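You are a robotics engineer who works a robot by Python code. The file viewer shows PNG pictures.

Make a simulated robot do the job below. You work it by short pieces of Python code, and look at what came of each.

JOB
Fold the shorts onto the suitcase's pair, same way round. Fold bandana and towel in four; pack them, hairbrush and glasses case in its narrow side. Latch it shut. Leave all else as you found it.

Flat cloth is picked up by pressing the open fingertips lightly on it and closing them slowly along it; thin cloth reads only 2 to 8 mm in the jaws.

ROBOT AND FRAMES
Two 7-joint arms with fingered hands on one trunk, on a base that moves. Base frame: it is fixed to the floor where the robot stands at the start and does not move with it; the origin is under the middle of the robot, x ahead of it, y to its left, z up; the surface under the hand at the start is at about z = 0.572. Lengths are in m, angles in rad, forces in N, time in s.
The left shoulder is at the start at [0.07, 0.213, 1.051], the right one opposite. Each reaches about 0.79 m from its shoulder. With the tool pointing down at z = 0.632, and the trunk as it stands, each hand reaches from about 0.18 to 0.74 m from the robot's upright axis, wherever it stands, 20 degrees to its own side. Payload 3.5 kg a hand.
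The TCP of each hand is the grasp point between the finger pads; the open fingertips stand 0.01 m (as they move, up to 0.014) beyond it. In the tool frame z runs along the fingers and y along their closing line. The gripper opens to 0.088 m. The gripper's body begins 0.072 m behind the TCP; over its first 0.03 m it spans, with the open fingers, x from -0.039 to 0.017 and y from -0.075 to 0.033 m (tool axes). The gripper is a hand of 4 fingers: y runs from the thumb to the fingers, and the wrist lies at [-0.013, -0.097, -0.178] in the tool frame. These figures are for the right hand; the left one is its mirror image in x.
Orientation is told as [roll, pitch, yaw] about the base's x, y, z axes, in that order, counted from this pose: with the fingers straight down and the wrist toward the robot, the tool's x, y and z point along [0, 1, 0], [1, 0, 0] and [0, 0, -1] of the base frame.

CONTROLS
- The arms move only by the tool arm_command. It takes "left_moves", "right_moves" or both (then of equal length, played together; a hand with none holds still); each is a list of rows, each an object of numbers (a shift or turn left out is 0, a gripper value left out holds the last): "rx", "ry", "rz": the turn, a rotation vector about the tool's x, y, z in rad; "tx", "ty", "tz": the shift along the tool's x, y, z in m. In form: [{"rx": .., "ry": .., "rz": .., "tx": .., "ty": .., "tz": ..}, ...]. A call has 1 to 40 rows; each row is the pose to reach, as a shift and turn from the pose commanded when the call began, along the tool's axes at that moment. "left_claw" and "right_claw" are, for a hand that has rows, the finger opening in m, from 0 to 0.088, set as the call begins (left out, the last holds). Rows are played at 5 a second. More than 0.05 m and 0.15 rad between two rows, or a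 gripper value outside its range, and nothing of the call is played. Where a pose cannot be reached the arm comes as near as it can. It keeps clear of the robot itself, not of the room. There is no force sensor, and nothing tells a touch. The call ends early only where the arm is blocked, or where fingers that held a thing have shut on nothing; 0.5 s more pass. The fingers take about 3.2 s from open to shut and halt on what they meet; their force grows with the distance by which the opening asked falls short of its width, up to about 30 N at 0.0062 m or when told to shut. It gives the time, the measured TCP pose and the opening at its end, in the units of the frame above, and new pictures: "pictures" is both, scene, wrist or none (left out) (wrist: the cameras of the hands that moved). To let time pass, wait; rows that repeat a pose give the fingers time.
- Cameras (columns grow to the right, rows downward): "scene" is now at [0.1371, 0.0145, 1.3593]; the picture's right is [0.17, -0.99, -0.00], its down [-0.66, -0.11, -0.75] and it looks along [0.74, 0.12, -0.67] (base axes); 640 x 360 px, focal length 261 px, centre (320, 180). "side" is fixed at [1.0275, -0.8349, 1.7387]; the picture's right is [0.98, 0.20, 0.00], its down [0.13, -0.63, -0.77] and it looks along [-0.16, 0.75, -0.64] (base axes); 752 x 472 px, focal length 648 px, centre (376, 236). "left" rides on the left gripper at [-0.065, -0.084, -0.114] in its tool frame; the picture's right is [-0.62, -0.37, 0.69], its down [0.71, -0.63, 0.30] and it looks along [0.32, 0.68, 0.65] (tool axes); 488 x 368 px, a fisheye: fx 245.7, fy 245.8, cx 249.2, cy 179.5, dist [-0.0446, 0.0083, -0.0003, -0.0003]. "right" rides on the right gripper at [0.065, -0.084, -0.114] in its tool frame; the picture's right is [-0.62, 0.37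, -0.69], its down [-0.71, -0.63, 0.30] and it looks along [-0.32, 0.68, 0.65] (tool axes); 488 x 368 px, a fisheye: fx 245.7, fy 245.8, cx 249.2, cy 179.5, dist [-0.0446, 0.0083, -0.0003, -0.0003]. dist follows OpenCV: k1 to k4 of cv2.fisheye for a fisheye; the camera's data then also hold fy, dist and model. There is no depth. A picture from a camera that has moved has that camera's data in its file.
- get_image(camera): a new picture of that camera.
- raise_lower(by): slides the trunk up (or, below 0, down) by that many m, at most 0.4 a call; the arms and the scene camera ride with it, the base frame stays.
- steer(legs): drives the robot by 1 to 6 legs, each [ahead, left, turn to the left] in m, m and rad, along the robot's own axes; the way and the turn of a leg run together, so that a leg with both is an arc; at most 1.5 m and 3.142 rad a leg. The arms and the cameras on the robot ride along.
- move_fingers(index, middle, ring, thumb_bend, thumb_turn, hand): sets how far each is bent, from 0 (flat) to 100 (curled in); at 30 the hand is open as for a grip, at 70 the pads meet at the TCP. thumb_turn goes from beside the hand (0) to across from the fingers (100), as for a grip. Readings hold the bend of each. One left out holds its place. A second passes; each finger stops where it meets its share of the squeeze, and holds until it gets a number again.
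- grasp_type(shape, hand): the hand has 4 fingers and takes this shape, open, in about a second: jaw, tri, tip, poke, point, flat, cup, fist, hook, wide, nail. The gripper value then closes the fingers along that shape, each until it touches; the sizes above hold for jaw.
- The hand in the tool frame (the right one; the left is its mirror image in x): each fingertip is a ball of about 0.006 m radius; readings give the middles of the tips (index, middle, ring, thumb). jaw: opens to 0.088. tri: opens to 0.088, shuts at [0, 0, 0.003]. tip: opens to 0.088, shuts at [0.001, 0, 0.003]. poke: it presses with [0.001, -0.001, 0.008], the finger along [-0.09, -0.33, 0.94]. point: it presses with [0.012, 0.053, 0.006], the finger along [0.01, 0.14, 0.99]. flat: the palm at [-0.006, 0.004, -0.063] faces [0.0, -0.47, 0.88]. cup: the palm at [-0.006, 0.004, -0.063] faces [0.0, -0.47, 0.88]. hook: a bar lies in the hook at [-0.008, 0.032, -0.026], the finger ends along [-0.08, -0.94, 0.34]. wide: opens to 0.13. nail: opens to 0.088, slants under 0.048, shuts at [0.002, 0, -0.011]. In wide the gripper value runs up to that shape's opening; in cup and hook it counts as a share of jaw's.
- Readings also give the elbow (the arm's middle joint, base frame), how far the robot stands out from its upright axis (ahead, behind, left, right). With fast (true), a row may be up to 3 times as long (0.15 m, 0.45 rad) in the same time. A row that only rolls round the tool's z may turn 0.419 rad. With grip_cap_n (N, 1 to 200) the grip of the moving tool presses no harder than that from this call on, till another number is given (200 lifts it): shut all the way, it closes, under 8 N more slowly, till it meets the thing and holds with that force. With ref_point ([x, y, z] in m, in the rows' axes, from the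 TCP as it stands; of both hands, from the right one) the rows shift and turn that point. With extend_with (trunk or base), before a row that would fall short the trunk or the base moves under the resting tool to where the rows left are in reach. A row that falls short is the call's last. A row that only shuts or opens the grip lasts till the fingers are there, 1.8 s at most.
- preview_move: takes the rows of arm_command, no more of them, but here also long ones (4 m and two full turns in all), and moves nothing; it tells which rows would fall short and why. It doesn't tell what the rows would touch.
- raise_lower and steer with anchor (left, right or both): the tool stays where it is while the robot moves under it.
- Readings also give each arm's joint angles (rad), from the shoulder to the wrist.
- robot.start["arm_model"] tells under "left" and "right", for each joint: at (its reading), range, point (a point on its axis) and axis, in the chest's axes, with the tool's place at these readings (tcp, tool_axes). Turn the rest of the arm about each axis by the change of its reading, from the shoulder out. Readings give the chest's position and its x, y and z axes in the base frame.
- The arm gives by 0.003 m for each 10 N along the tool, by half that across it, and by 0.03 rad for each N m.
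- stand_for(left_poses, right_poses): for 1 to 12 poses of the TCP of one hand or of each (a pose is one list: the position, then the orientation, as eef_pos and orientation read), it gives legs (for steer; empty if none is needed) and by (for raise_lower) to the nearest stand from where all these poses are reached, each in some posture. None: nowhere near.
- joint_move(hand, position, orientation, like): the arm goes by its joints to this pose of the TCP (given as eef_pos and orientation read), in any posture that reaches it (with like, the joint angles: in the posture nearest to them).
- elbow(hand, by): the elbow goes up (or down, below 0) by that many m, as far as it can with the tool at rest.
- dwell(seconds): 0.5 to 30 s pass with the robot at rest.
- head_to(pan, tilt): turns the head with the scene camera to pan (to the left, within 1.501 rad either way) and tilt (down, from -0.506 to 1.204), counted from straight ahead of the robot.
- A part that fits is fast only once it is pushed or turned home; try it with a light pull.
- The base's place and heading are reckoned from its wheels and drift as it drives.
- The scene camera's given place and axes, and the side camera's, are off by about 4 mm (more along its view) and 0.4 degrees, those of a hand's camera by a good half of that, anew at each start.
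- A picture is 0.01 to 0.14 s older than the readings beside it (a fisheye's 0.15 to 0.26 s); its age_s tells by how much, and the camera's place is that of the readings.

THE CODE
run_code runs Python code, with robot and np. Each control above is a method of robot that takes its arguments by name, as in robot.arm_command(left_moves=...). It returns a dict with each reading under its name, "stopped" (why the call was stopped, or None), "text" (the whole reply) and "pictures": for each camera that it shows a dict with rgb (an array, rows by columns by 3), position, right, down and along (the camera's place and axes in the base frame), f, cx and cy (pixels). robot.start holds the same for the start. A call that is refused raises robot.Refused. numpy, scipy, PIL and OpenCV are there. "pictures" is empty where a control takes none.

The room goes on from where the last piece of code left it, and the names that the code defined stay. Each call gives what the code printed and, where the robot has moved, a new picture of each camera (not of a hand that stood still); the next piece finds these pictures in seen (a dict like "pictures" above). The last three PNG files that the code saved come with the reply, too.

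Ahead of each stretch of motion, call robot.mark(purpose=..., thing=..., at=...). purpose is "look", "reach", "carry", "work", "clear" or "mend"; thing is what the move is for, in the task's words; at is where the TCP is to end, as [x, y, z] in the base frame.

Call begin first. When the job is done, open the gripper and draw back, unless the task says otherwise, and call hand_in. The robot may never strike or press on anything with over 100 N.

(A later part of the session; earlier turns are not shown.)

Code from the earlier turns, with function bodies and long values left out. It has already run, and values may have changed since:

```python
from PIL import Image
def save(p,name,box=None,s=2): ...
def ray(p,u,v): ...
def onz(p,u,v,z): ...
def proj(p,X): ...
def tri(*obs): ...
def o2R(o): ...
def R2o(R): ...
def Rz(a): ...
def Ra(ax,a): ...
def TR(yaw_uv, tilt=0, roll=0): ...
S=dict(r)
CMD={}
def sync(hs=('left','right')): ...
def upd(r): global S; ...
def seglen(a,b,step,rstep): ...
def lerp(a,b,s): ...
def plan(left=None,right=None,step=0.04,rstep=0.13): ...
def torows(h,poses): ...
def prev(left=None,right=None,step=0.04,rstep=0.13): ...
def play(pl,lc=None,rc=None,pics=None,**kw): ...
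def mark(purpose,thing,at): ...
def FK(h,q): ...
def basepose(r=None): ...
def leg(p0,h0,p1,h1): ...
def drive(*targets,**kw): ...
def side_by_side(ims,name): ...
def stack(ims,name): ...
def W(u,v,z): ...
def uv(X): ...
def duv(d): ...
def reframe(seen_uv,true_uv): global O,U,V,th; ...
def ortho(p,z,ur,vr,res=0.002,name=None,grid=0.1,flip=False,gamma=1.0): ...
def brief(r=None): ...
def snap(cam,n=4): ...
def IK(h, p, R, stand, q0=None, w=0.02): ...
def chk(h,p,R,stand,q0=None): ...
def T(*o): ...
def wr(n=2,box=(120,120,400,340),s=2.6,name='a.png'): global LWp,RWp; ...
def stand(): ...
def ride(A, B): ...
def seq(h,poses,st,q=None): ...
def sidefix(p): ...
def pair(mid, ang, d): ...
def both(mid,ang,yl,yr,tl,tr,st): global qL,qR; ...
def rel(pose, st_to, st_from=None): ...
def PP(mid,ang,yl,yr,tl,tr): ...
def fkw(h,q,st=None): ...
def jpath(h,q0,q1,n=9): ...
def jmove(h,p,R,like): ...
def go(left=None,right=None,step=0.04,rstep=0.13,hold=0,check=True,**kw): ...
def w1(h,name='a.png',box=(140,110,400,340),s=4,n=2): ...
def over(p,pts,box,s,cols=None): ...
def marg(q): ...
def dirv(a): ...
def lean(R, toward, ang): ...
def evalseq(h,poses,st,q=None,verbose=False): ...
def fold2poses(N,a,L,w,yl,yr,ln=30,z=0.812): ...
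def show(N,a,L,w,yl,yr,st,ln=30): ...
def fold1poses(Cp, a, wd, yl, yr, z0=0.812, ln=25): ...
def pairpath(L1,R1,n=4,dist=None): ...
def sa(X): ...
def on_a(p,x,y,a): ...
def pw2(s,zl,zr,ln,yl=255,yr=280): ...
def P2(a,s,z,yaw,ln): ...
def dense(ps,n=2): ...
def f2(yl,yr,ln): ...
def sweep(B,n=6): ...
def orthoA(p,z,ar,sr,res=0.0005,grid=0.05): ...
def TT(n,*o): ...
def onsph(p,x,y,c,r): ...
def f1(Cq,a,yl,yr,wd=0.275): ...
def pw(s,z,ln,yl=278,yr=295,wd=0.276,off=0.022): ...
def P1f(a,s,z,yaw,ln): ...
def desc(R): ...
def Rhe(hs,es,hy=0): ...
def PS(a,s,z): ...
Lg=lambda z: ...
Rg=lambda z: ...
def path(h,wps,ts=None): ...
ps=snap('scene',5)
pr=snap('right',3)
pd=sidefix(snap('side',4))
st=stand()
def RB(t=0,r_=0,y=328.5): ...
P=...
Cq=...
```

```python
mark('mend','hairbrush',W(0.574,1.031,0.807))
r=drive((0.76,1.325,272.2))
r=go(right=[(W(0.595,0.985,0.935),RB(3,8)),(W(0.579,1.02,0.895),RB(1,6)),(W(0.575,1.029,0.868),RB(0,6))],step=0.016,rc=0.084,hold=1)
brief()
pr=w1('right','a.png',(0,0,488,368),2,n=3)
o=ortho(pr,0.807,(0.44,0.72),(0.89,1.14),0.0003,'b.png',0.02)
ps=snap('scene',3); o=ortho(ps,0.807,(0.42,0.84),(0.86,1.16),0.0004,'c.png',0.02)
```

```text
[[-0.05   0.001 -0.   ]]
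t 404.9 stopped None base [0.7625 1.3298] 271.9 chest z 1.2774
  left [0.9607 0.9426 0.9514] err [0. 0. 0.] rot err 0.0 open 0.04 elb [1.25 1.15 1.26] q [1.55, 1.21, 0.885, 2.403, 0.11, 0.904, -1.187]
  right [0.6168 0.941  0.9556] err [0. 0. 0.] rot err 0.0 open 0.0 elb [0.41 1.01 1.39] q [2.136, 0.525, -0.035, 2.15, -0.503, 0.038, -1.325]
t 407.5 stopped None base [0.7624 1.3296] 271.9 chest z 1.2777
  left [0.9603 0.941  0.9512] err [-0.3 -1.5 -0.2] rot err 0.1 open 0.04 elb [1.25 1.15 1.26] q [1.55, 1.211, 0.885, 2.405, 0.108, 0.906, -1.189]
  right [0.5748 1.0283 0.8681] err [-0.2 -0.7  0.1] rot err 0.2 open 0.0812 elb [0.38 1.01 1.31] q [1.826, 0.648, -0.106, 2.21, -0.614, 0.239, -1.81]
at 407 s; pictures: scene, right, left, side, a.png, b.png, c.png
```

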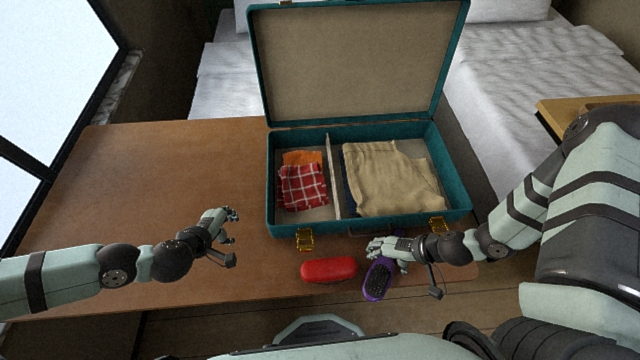

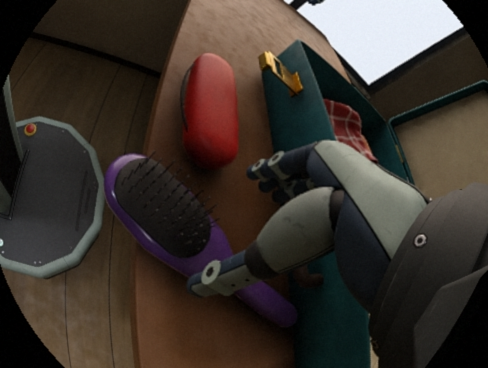

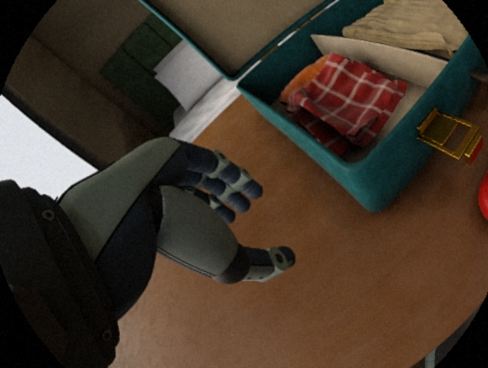

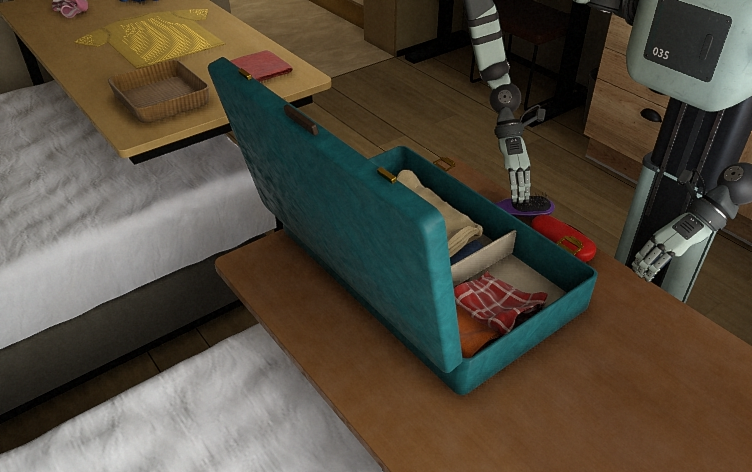

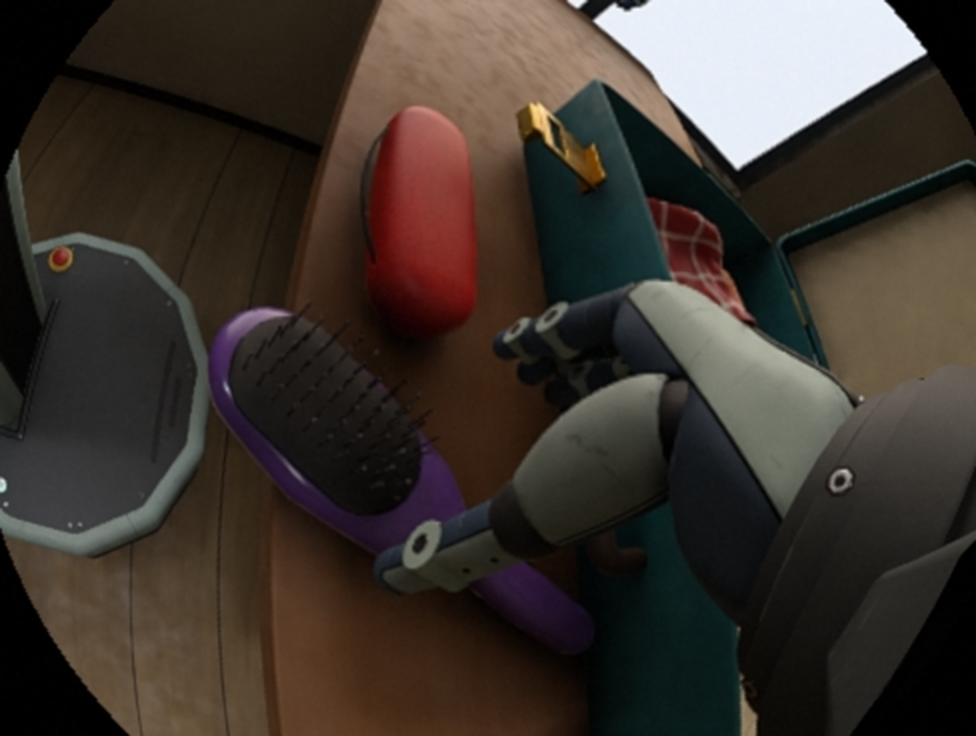

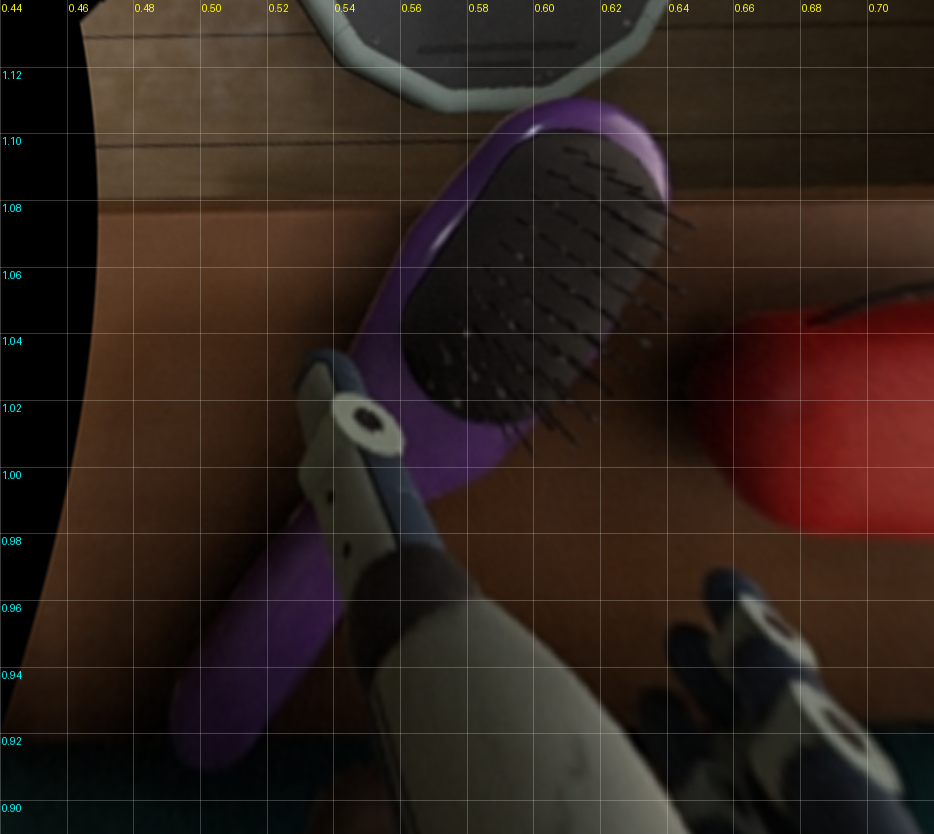

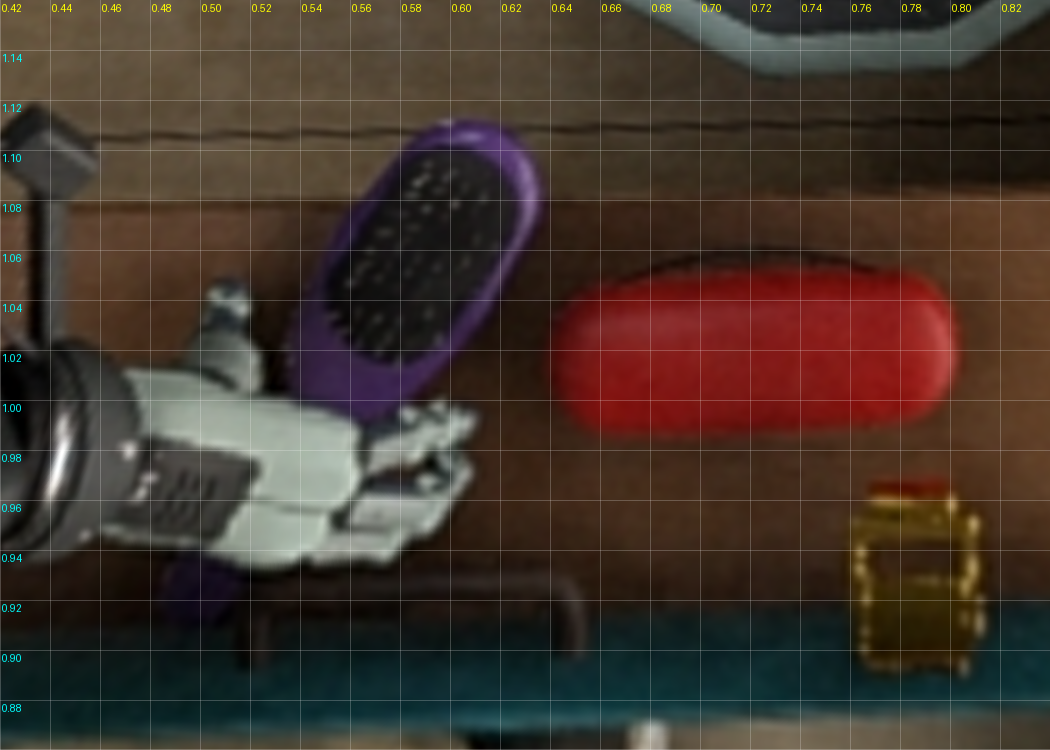

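```python
r=go(right=[(W(0.577,1.031,0.83),RB(0,6,327.5)),(W(0.577,1.031,0.806),RB(0,6,327.5))],step=[0.02,0.008])
brief()
print({k:np.round([uv(x) for x in v],4) for k,v in S.items() if 'right' in k and 'tip' in k} if False else [k for k in S])
pr=w1('right','a.png',(0,0,488,368),2,n=2)
```

```text
t 408.7 stopped None base [0.7624 1.3296] 271.9 chest z 1.2778
  left [0.9603 0.9412 0.9514] err [-0.3 -1.4  0. ] rot err 0.1 open 0.04 elb [1.25 1.15 1.26] q [1.55, 1.211, 0.885, 2.405, 0.108, 0.906, -1.189]
  right [0.5779 1.0299 0.8082] err [ 0.9 -1.1  2.2] rot err 0.3 open 0.0803 elb [0.39 1.01 1.25] q [1.562, 0.627, 0.017, 2.014, -0.663, 0.262, -1.801]
['stopped', 'text', 't', 'left_eef_pos', 'left_orientation', 'left_opening', 'left_shape', 'left_bend', 'left_fingertips', 'left_joint angles', 'left_elbow', 'right_eef_pos', 'right_orientation', 'right_opening', 'right_shape', 'right_bend', 'right_fingertips', 'right_joint angles', 'right_elbow', "right joints allow a turn about the tool's z of", 'trunk travel left (down, up)', 'robot x, y, heading', 'stands out', 'chest position', 'chest axes', 'head pan, tilt', 'pictures']
at 409 s; pictures: scene, right, side, a.png
```

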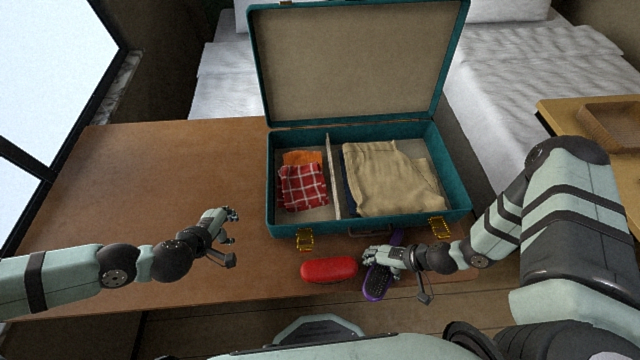

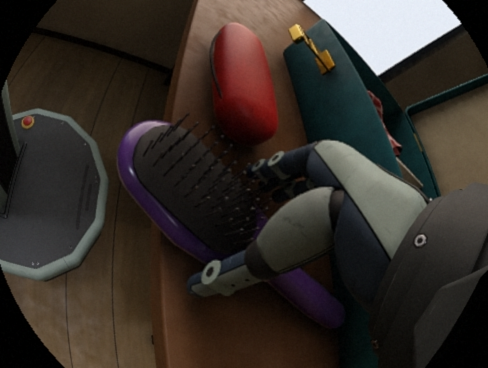

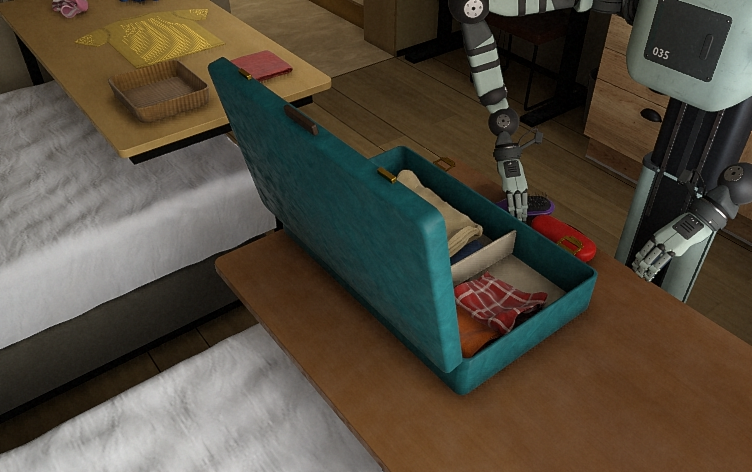

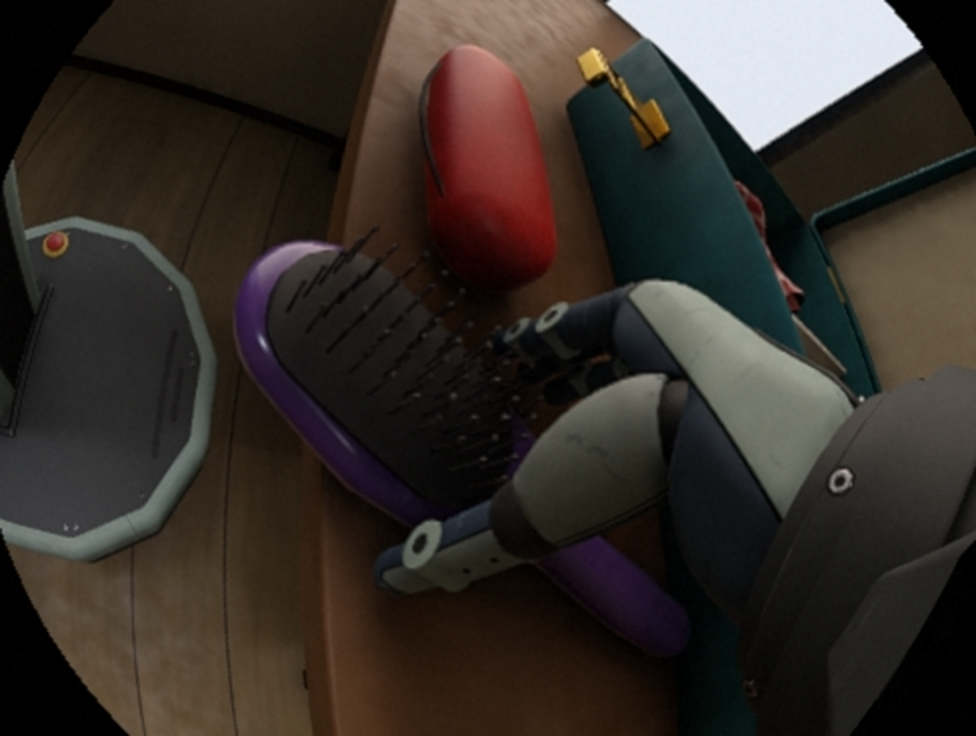

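```python
r=go(right=[(W(0.577,1.031,0.8082),RB(0,6,327.5))],rc=0.0,grip_cap_n=22,hold=6)
brief(); print(S['right_bend'],[uv(x).round(4) for x in S['right_fingertips']])
pr=w1('right','a.png',(0,0,488,368),2,n=2)
```

```text
t 410.6 stopped None base [0.7624 1.3296] 271.9 chest z 1.2777
  left [0.9605 0.941  0.9512] err [-0.2 -1.6 -0.2] rot err 0.2 open 0.04 elb [1.25 1.15 1.26] q [1.55, 1.211, 0.885, 2.405, 0.108, 0.906, -1.189]
  right [0.5771 1.0301 0.8092] err [ 0.1 -0.9  1. ] rot err 0.2 open 0.0573 elb [0.38 1.01 1.25] q [1.569, 0.627, 0.014, 2.019, -0.66, 0.262, -1.799]
[44.0, 46.0, 49.0, 43.0, 99.0] [array([0.0443, 0.0381, 0.0033]), array([0.0364, 0.0264, 0.0032]), array([ 0.0288,  0.0149, -0.0001]), array([ 0.0902, -0.0156,  0.0029])]
at 411 s; pictures: scene, right, side, a.png
```

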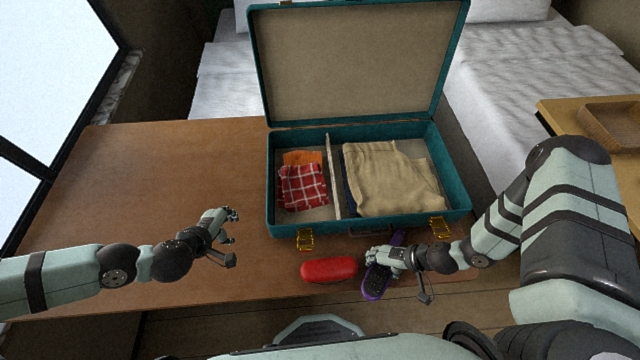

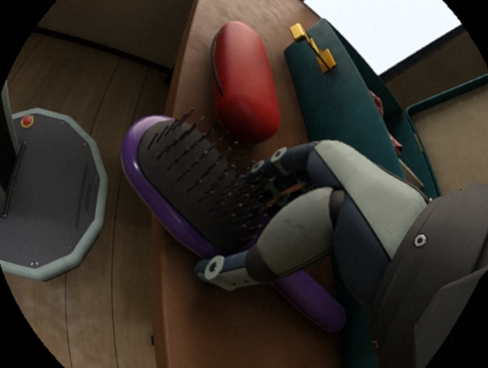

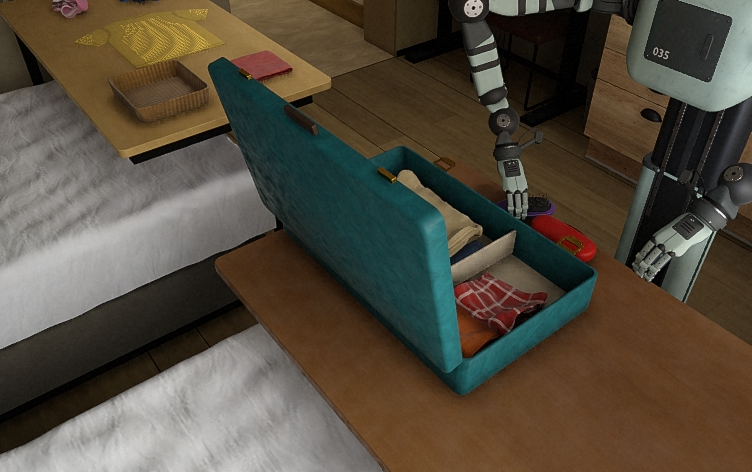

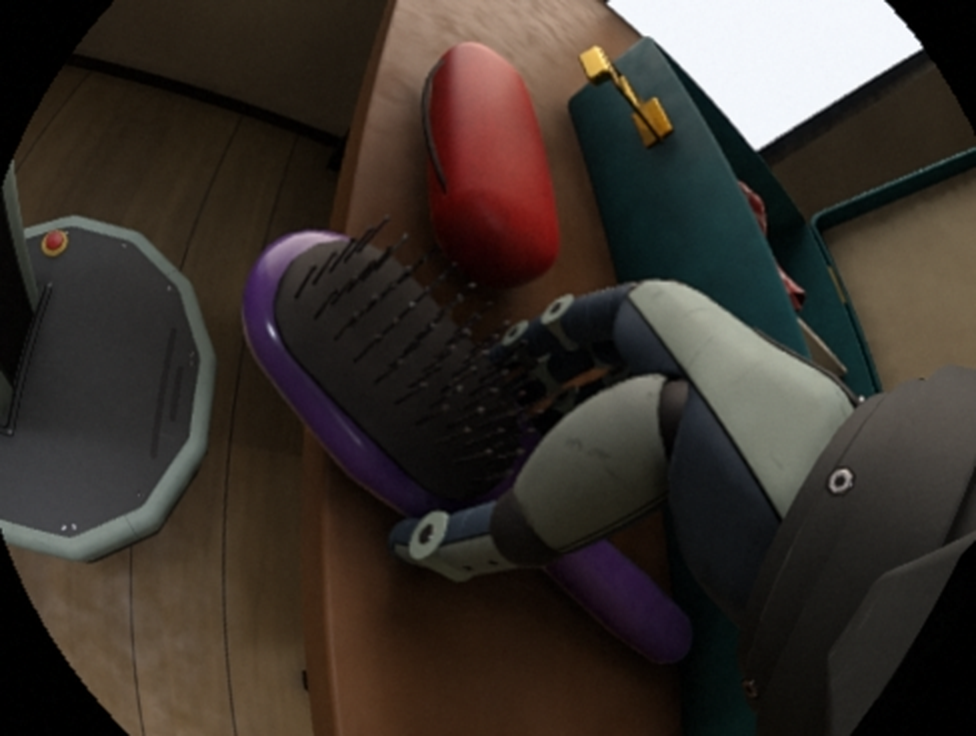

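```python
r=go(right=[(W(0.573,1.04,0.815),RB(0,6,327.5)),(W(0.569,1.05,0.826),RB(0,6,327.5)),(W(0.568,1.05,0.855),RB(0,6,327.5))],step=[0.008,0.01,0.015],hold=2)
brief(); print(S['right_bend'],S['right_fingertips'])
pr2=w1('right','a.png',(0,0,488,368),2,n=2)
```

```text
t 413.0 stopped None base [0.7624 1.3296] 271.9 chest z 1.2777
  left [0.9603 0.941  0.9512] err [-0.4 -1.6 -0.2] rot err 0.2 open 0.04 elb [1.25 1.15 1.26] q [1.55, 1.211, 0.885, 2.405, 0.108, 0.906, -1.189]
  right [0.568  1.049  0.8548] err [-0.  -1.  -0.2] rot err 0.2 open 0.0496 elb [0.37 1.02 1.29] q [1.745, 0.684, -0.122, 2.213, -0.672, 0.264, -1.89]
[44.0, 47.0, 50.0, 51.0, 99.0] [[0.0046, 0.0335, 0.0022], [-0.0091, 0.0319, 0.0032], [-0.0231, 0.0281, 0.0001], [0.0, -0.034, 0.0016]]
at 413 s; pictures: scene, right, side, a.png
```

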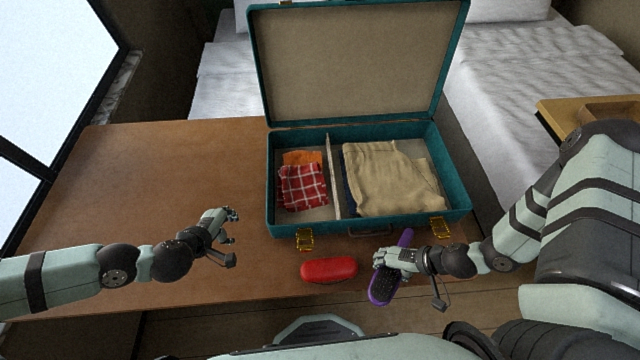

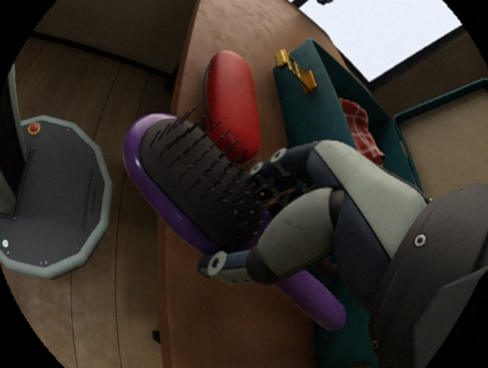

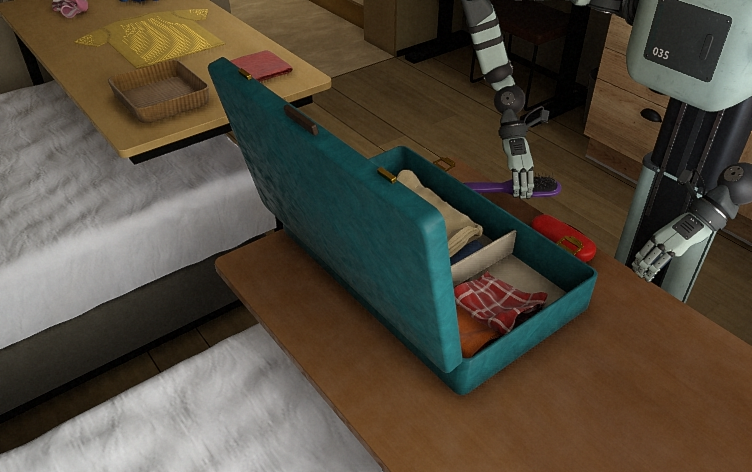

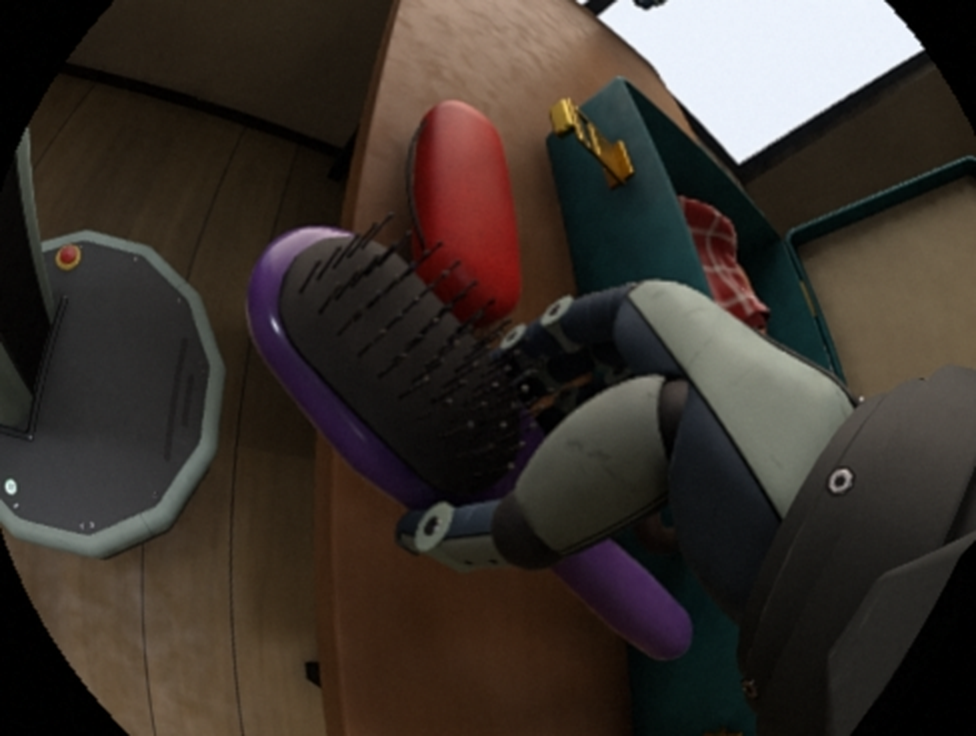

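```python
pd=sidefix(snap('side',8)); save(pd,'a.png',(470,145,580,215),10)
plw=snap('left',4); save(plw,'b.png',None,2)
ims=[Image.fromarray((255*(p['rgb']/255.)**0.6).astype('u1')).crop((110,100,360,340)).resize((750,720),Image.LANCZOS) for p in (pr,pr2)]
side_by_side(ims,'c.png')
r=robot.get_image(camera='right'); print(r.get('right_opening'),r.get('right_bend'))
```

```text
None None
at 413 s; pictures: a.png, b.png, c.png
```

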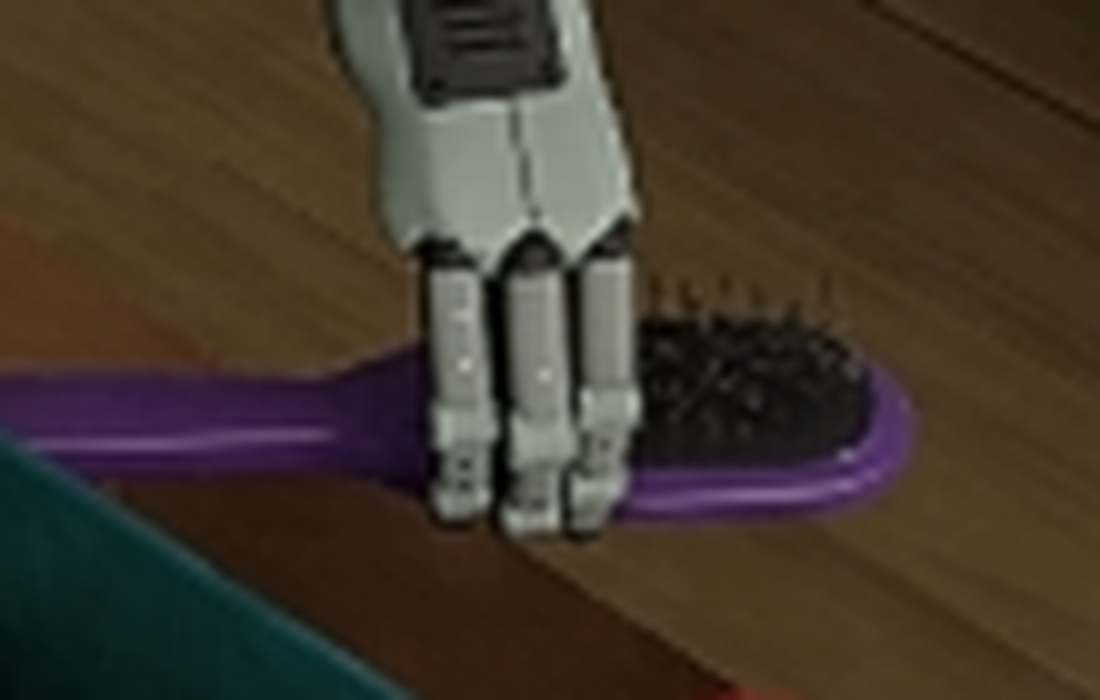

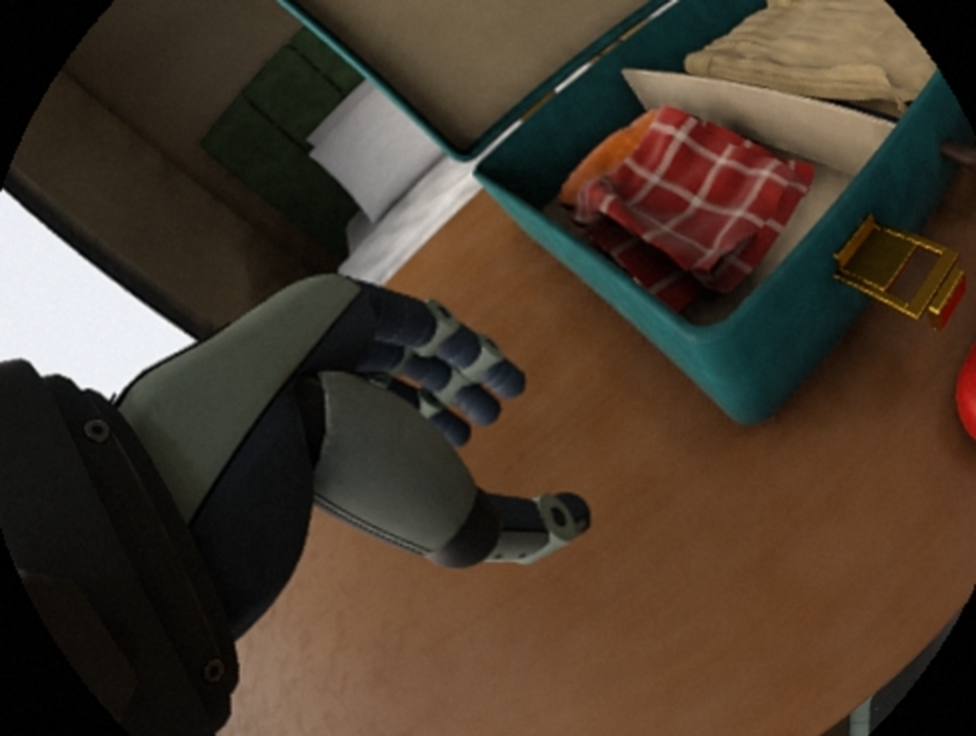

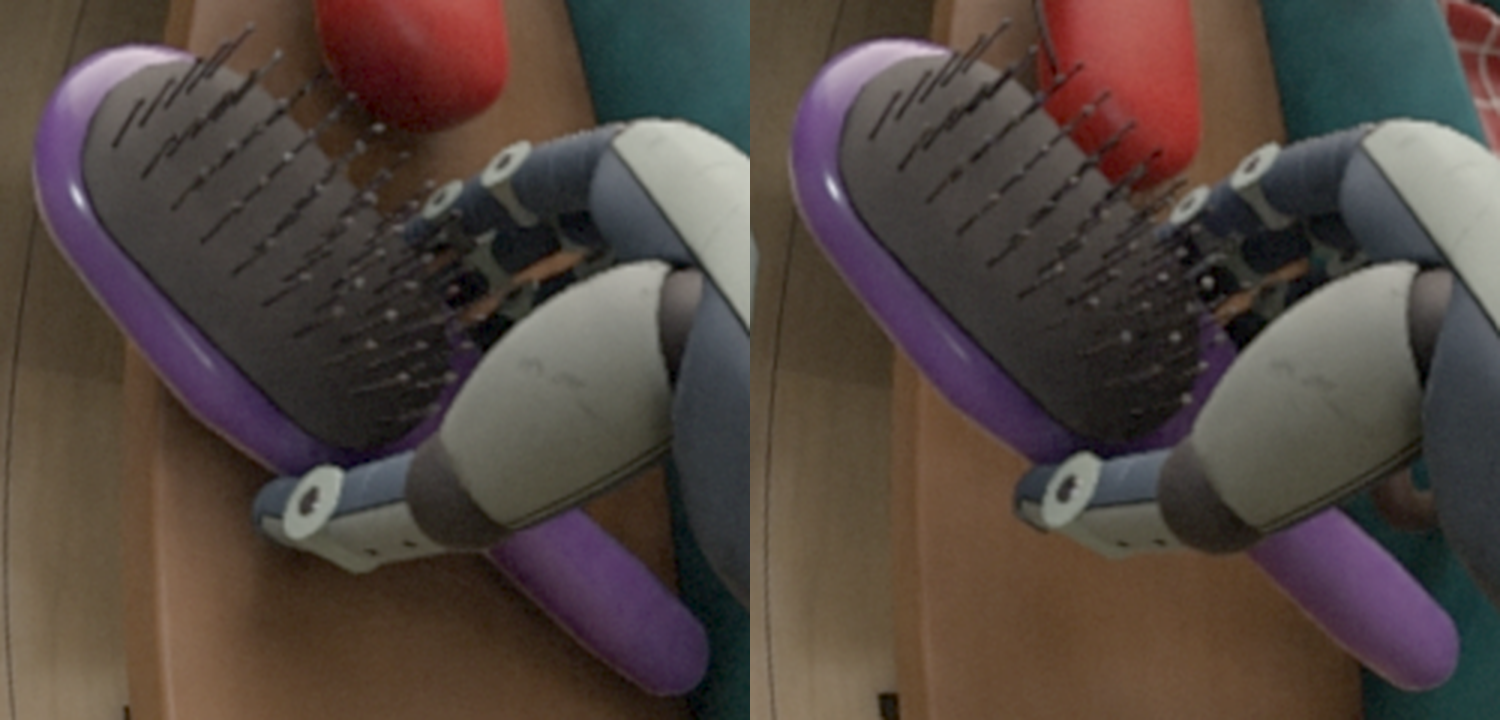

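```python
mark('carry','hairbrush',W(0.815,0.81,0.836))
r=go(right=[(W(0.568,1.048,0.895),RB(1,5,327.5)),(W(0.572,1.035,0.925),RB(3,4,328)),(W(0.61,0.97,0.94),RB(3,4,335)),(W(0.68,0.895,0.94),RB(2,4,346)),(W(0.785,0.825,0.935),RB(2,4,359)),(W(0.813,0.81,0.915),RB(2,4,362))],step=[0.02,0.02,0.025,0.028,0.028,0.018],rstep=0.08)
brief(); print(S['right_bend'])
pr=w1('right','a.png',(0,0,488,368),2,n=2)
pd=sidefix(snap('side',4)); save(pd,'b.png',(430,205,620,365),5)
ps=snap('scene',4); o=ortho(ps,0.9,(0.6,0.95),(0.52,0.95),0.0005,'c.png',0.05,gamma=0.7)
```

```text
t 418.4 stopped None base [0.7624 1.3296] 271.9 chest z 1.2774
  left [0.9613 0.9408 0.9511] err [ 0.6 -1.8 -0.3] rot err 0.2 open 0.04 elb [1.25 1.15 1.26] q [1.55, 1.213, 0.885, 2.409, 0.106, 0.909, -1.192]
  right [0.8131 0.8088 0.9149] err [ 0.1 -1.2 -0.1] rot err 0.2 open 0.0499 elb [0.59 0.96 1.29] q [1.7, -0.061, 0.326, 1.094, -0.436, -0.553, -1.203]
[44.0, 47.0, 50.0, 50.0, 100.0]
at 418 s; pictures: scene, right, side, a.png, b.png, c.png
```

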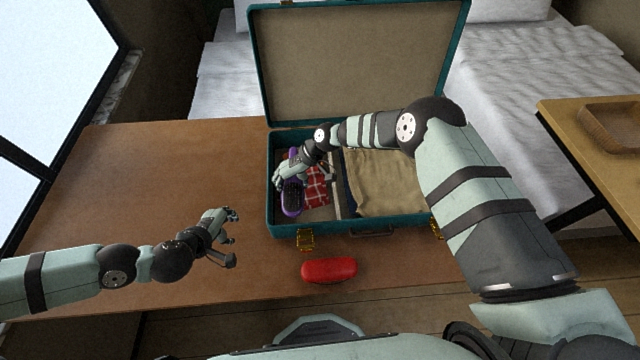

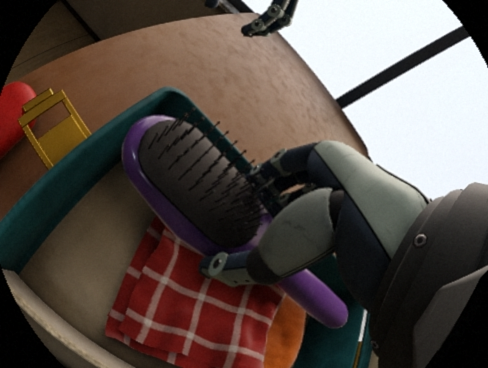

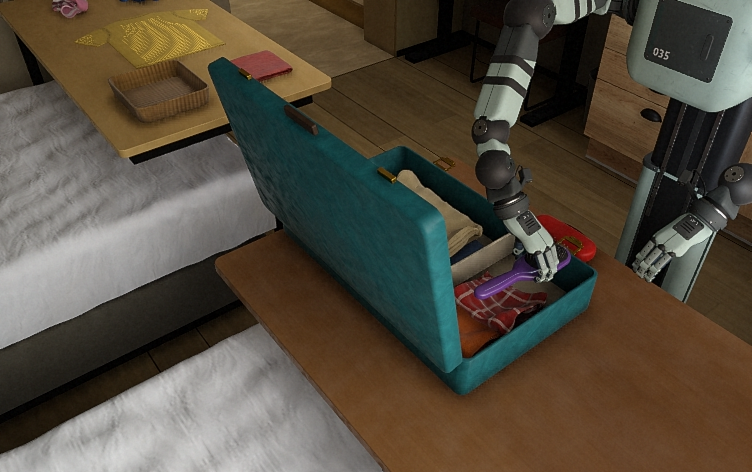

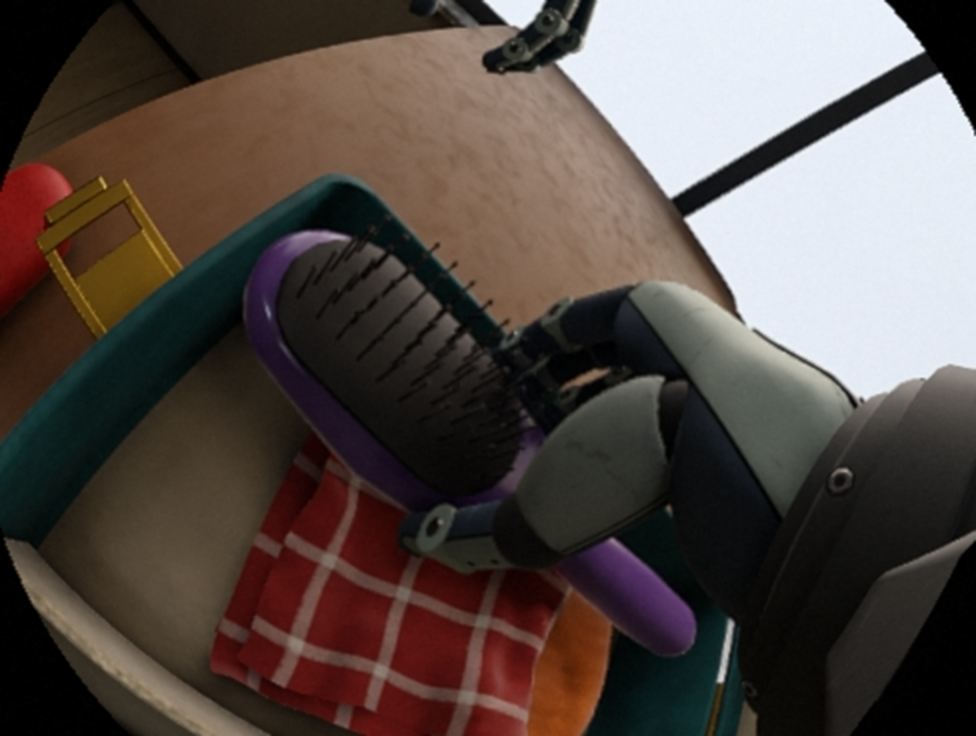

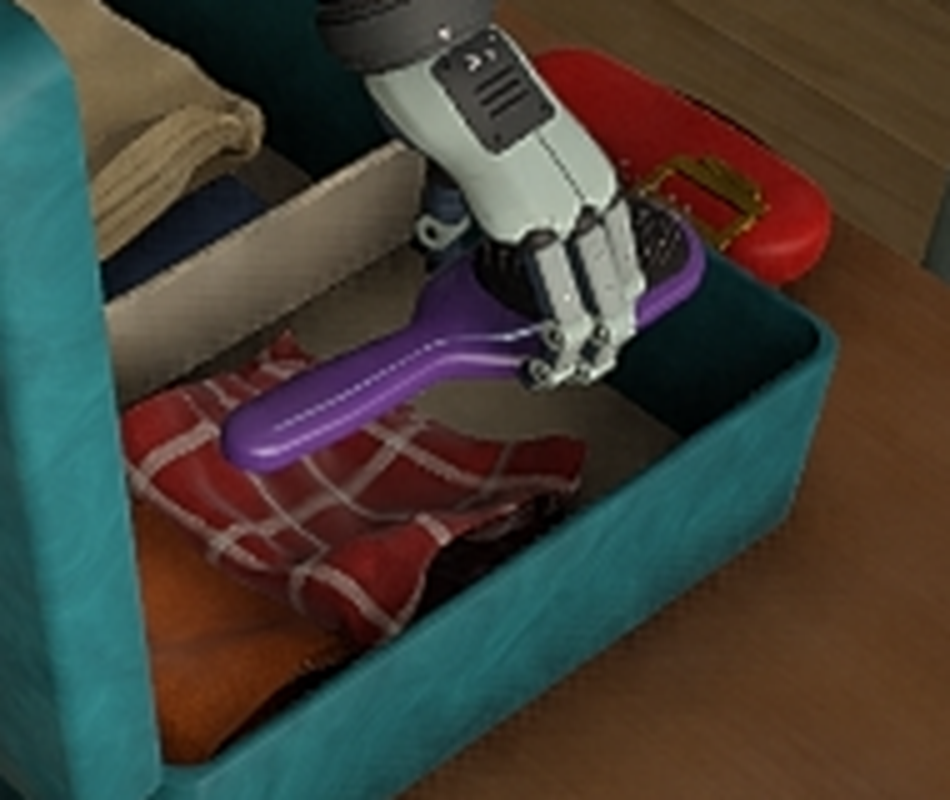

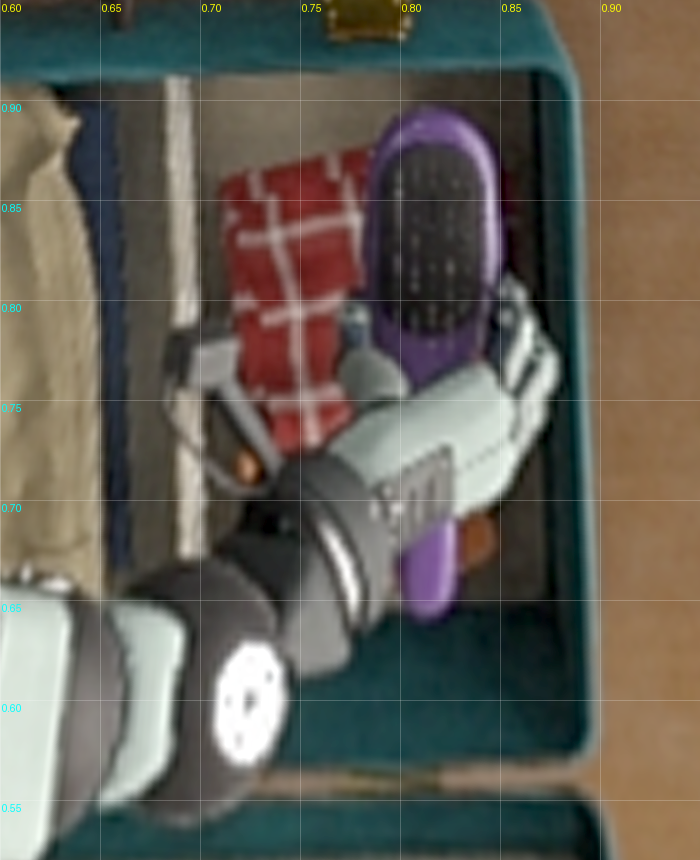

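```python
r=go(right=[(W(0.811,0.805,0.87),RB(2,4,362)),(W(0.811,0.805,0.836),RB(2,3,362))],step=[0.02,0.01])
brief(); print(S['right_bend'])
pr=w1('right','a.png',(0,0,488,368),2,n=2)
pd=sidefix(snap('side',4)); save(pd,'b.png',(430,225,620,385),5)
```

```text
t 420.2 stopped None base [0.7624 1.3296] 271.9 chest z 1.2774
  left [0.9613 0.9409 0.9512] err [ 0.7 -1.7 -0.2] rot err 0.2 open 0.04 elb [1.25 1.15 1.26] q [1.55, 1.213, 0.885, 2.409, 0.106, 0.909, -1.19]
  right [0.8105 0.8033 0.8356] err [-0.5 -1.7 -0.4] rot err 0.1 open 0.0487 elb [0.59 0.97 1.2 ] q [1.412, -0.091, 0.319, 0.768, -0.435, -0.606, -1.26]
[45.0, 48.0, 51.0, 50.0, 99.0]
at 420 s; pictures: scene, right, side, a.png, b.png
```

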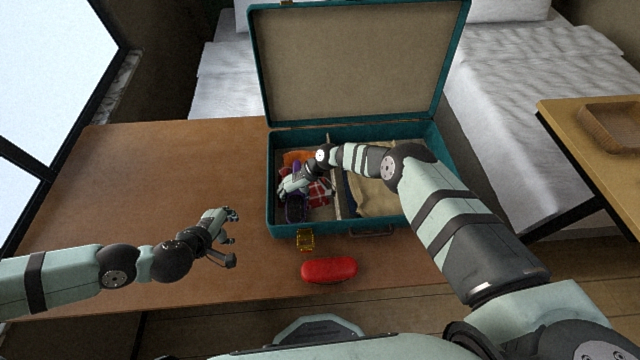

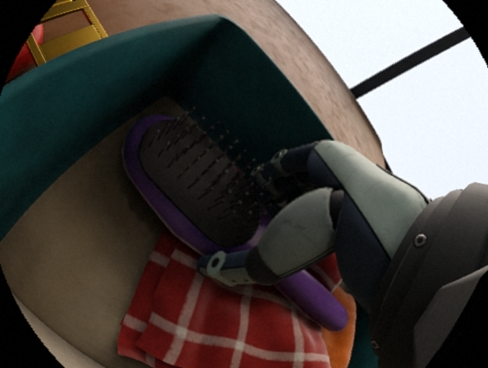

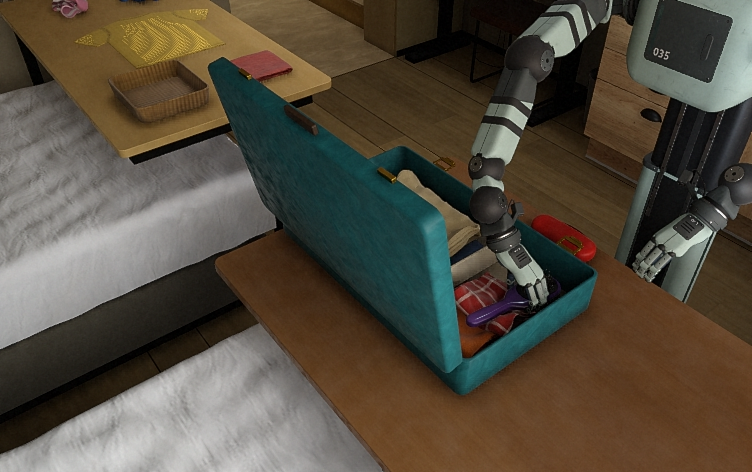

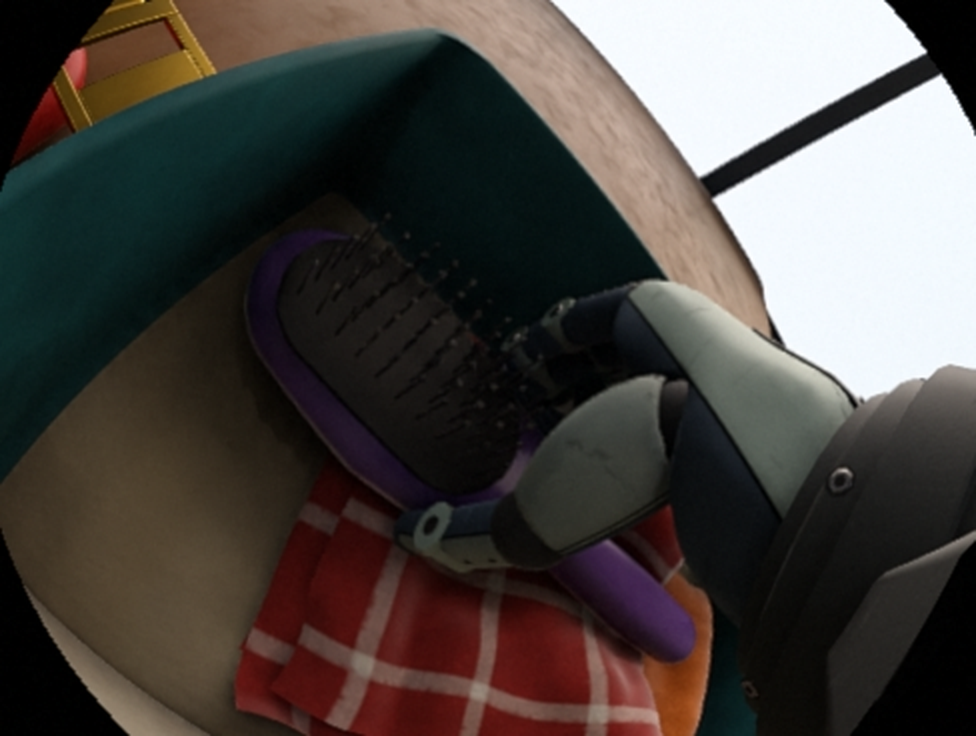

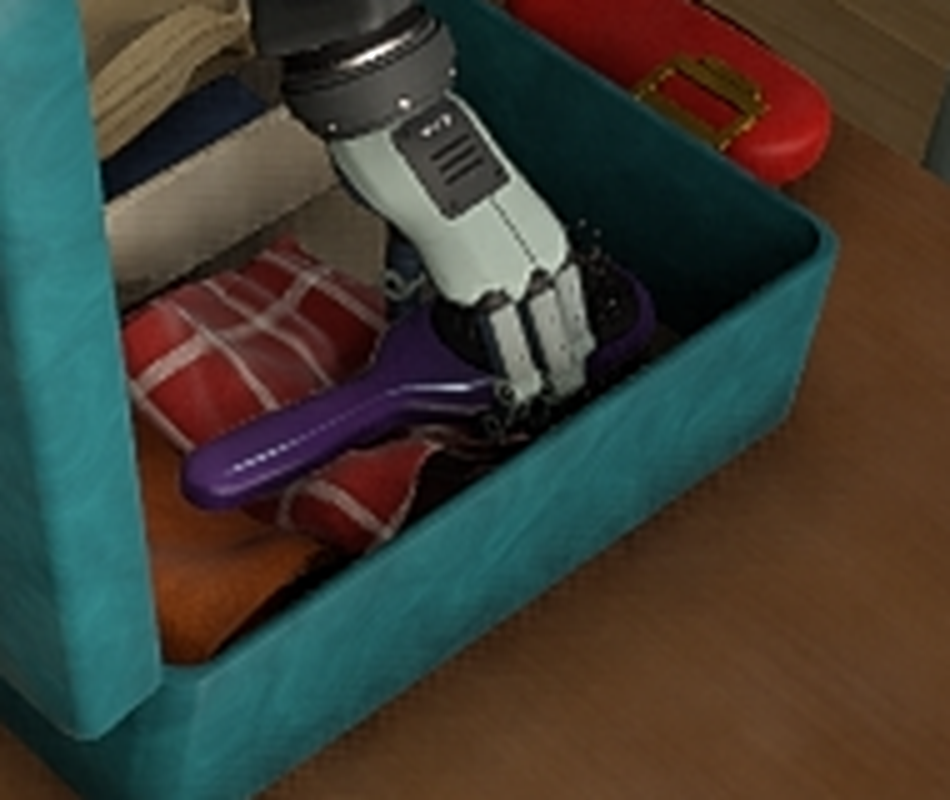

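```python
r=go(right=[(W(0.811,0.805,0.829),RB(2,2,362))],step=0.007)
brief()
mark('clear','hairbrush',W(0.80,0.805,0.93))
r=go(right=[CMD['right']],rc=0.076,hold=3)
print(S['right_opening'])
r=go(right=[(W(0.811,0.805,0.86),RB(2,3,362)),(W(0.80,0.805,0.93),RB(2,3,358))],step=[0.016,0.035])
brief()
pr=w1('right','a.png',(0,0,488,368),2,n=2)
ps=snap('scene',4); o=ortho(ps,0.82,(0.55,0.95),(0.52,1.12),0.0006,'c.png',0.05,gamma=0.7)
```

```text
t 420.9 stopped None base [0.7624 1.3296] 271.9 chest z 1.2774
  left [0.9613 0.9409 0.9511] err [ 0.7 -1.7 -0.3] rot err 0.2 open 0.04 elb [1.25 1.15 1.26] q [1.55, 1.211, 0.885, 2.409, 0.106, 0.909, -1.19]
  right [0.8109 0.8037 0.8289] err [-0.1 -1.3 -0.1] rot err 0.3 open 0.0487 elb [0.6  0.97 1.2 ] q [1.393, -0.093, 0.314, 0.759, -0.438, -0.585, -1.274]
0.0784
t 423.9 stopped None base [0.7624 1.3296] 271.9 chest z 1.2774
  left [0.9613 0.9407 0.951 ] err [ 0.7 -1.9 -0.4] rot err 0.1 open 0.04 elb [1.25 1.15 1.26] q [1.55, 1.213, 0.885, 2.409, 0.106, 0.908, -1.19]
  right [0.7992 0.8037 0.9298] err [-0.8 -1.3 -0.2] rot err 0.1 open 0.0781 elb [0.58 0.96 1.31] q [1.775, -0.035, 0.297, 1.196, -0.45, -0.476, -1.169]
at 424 s; pictures: scene, right, side, a.png, c.png
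```

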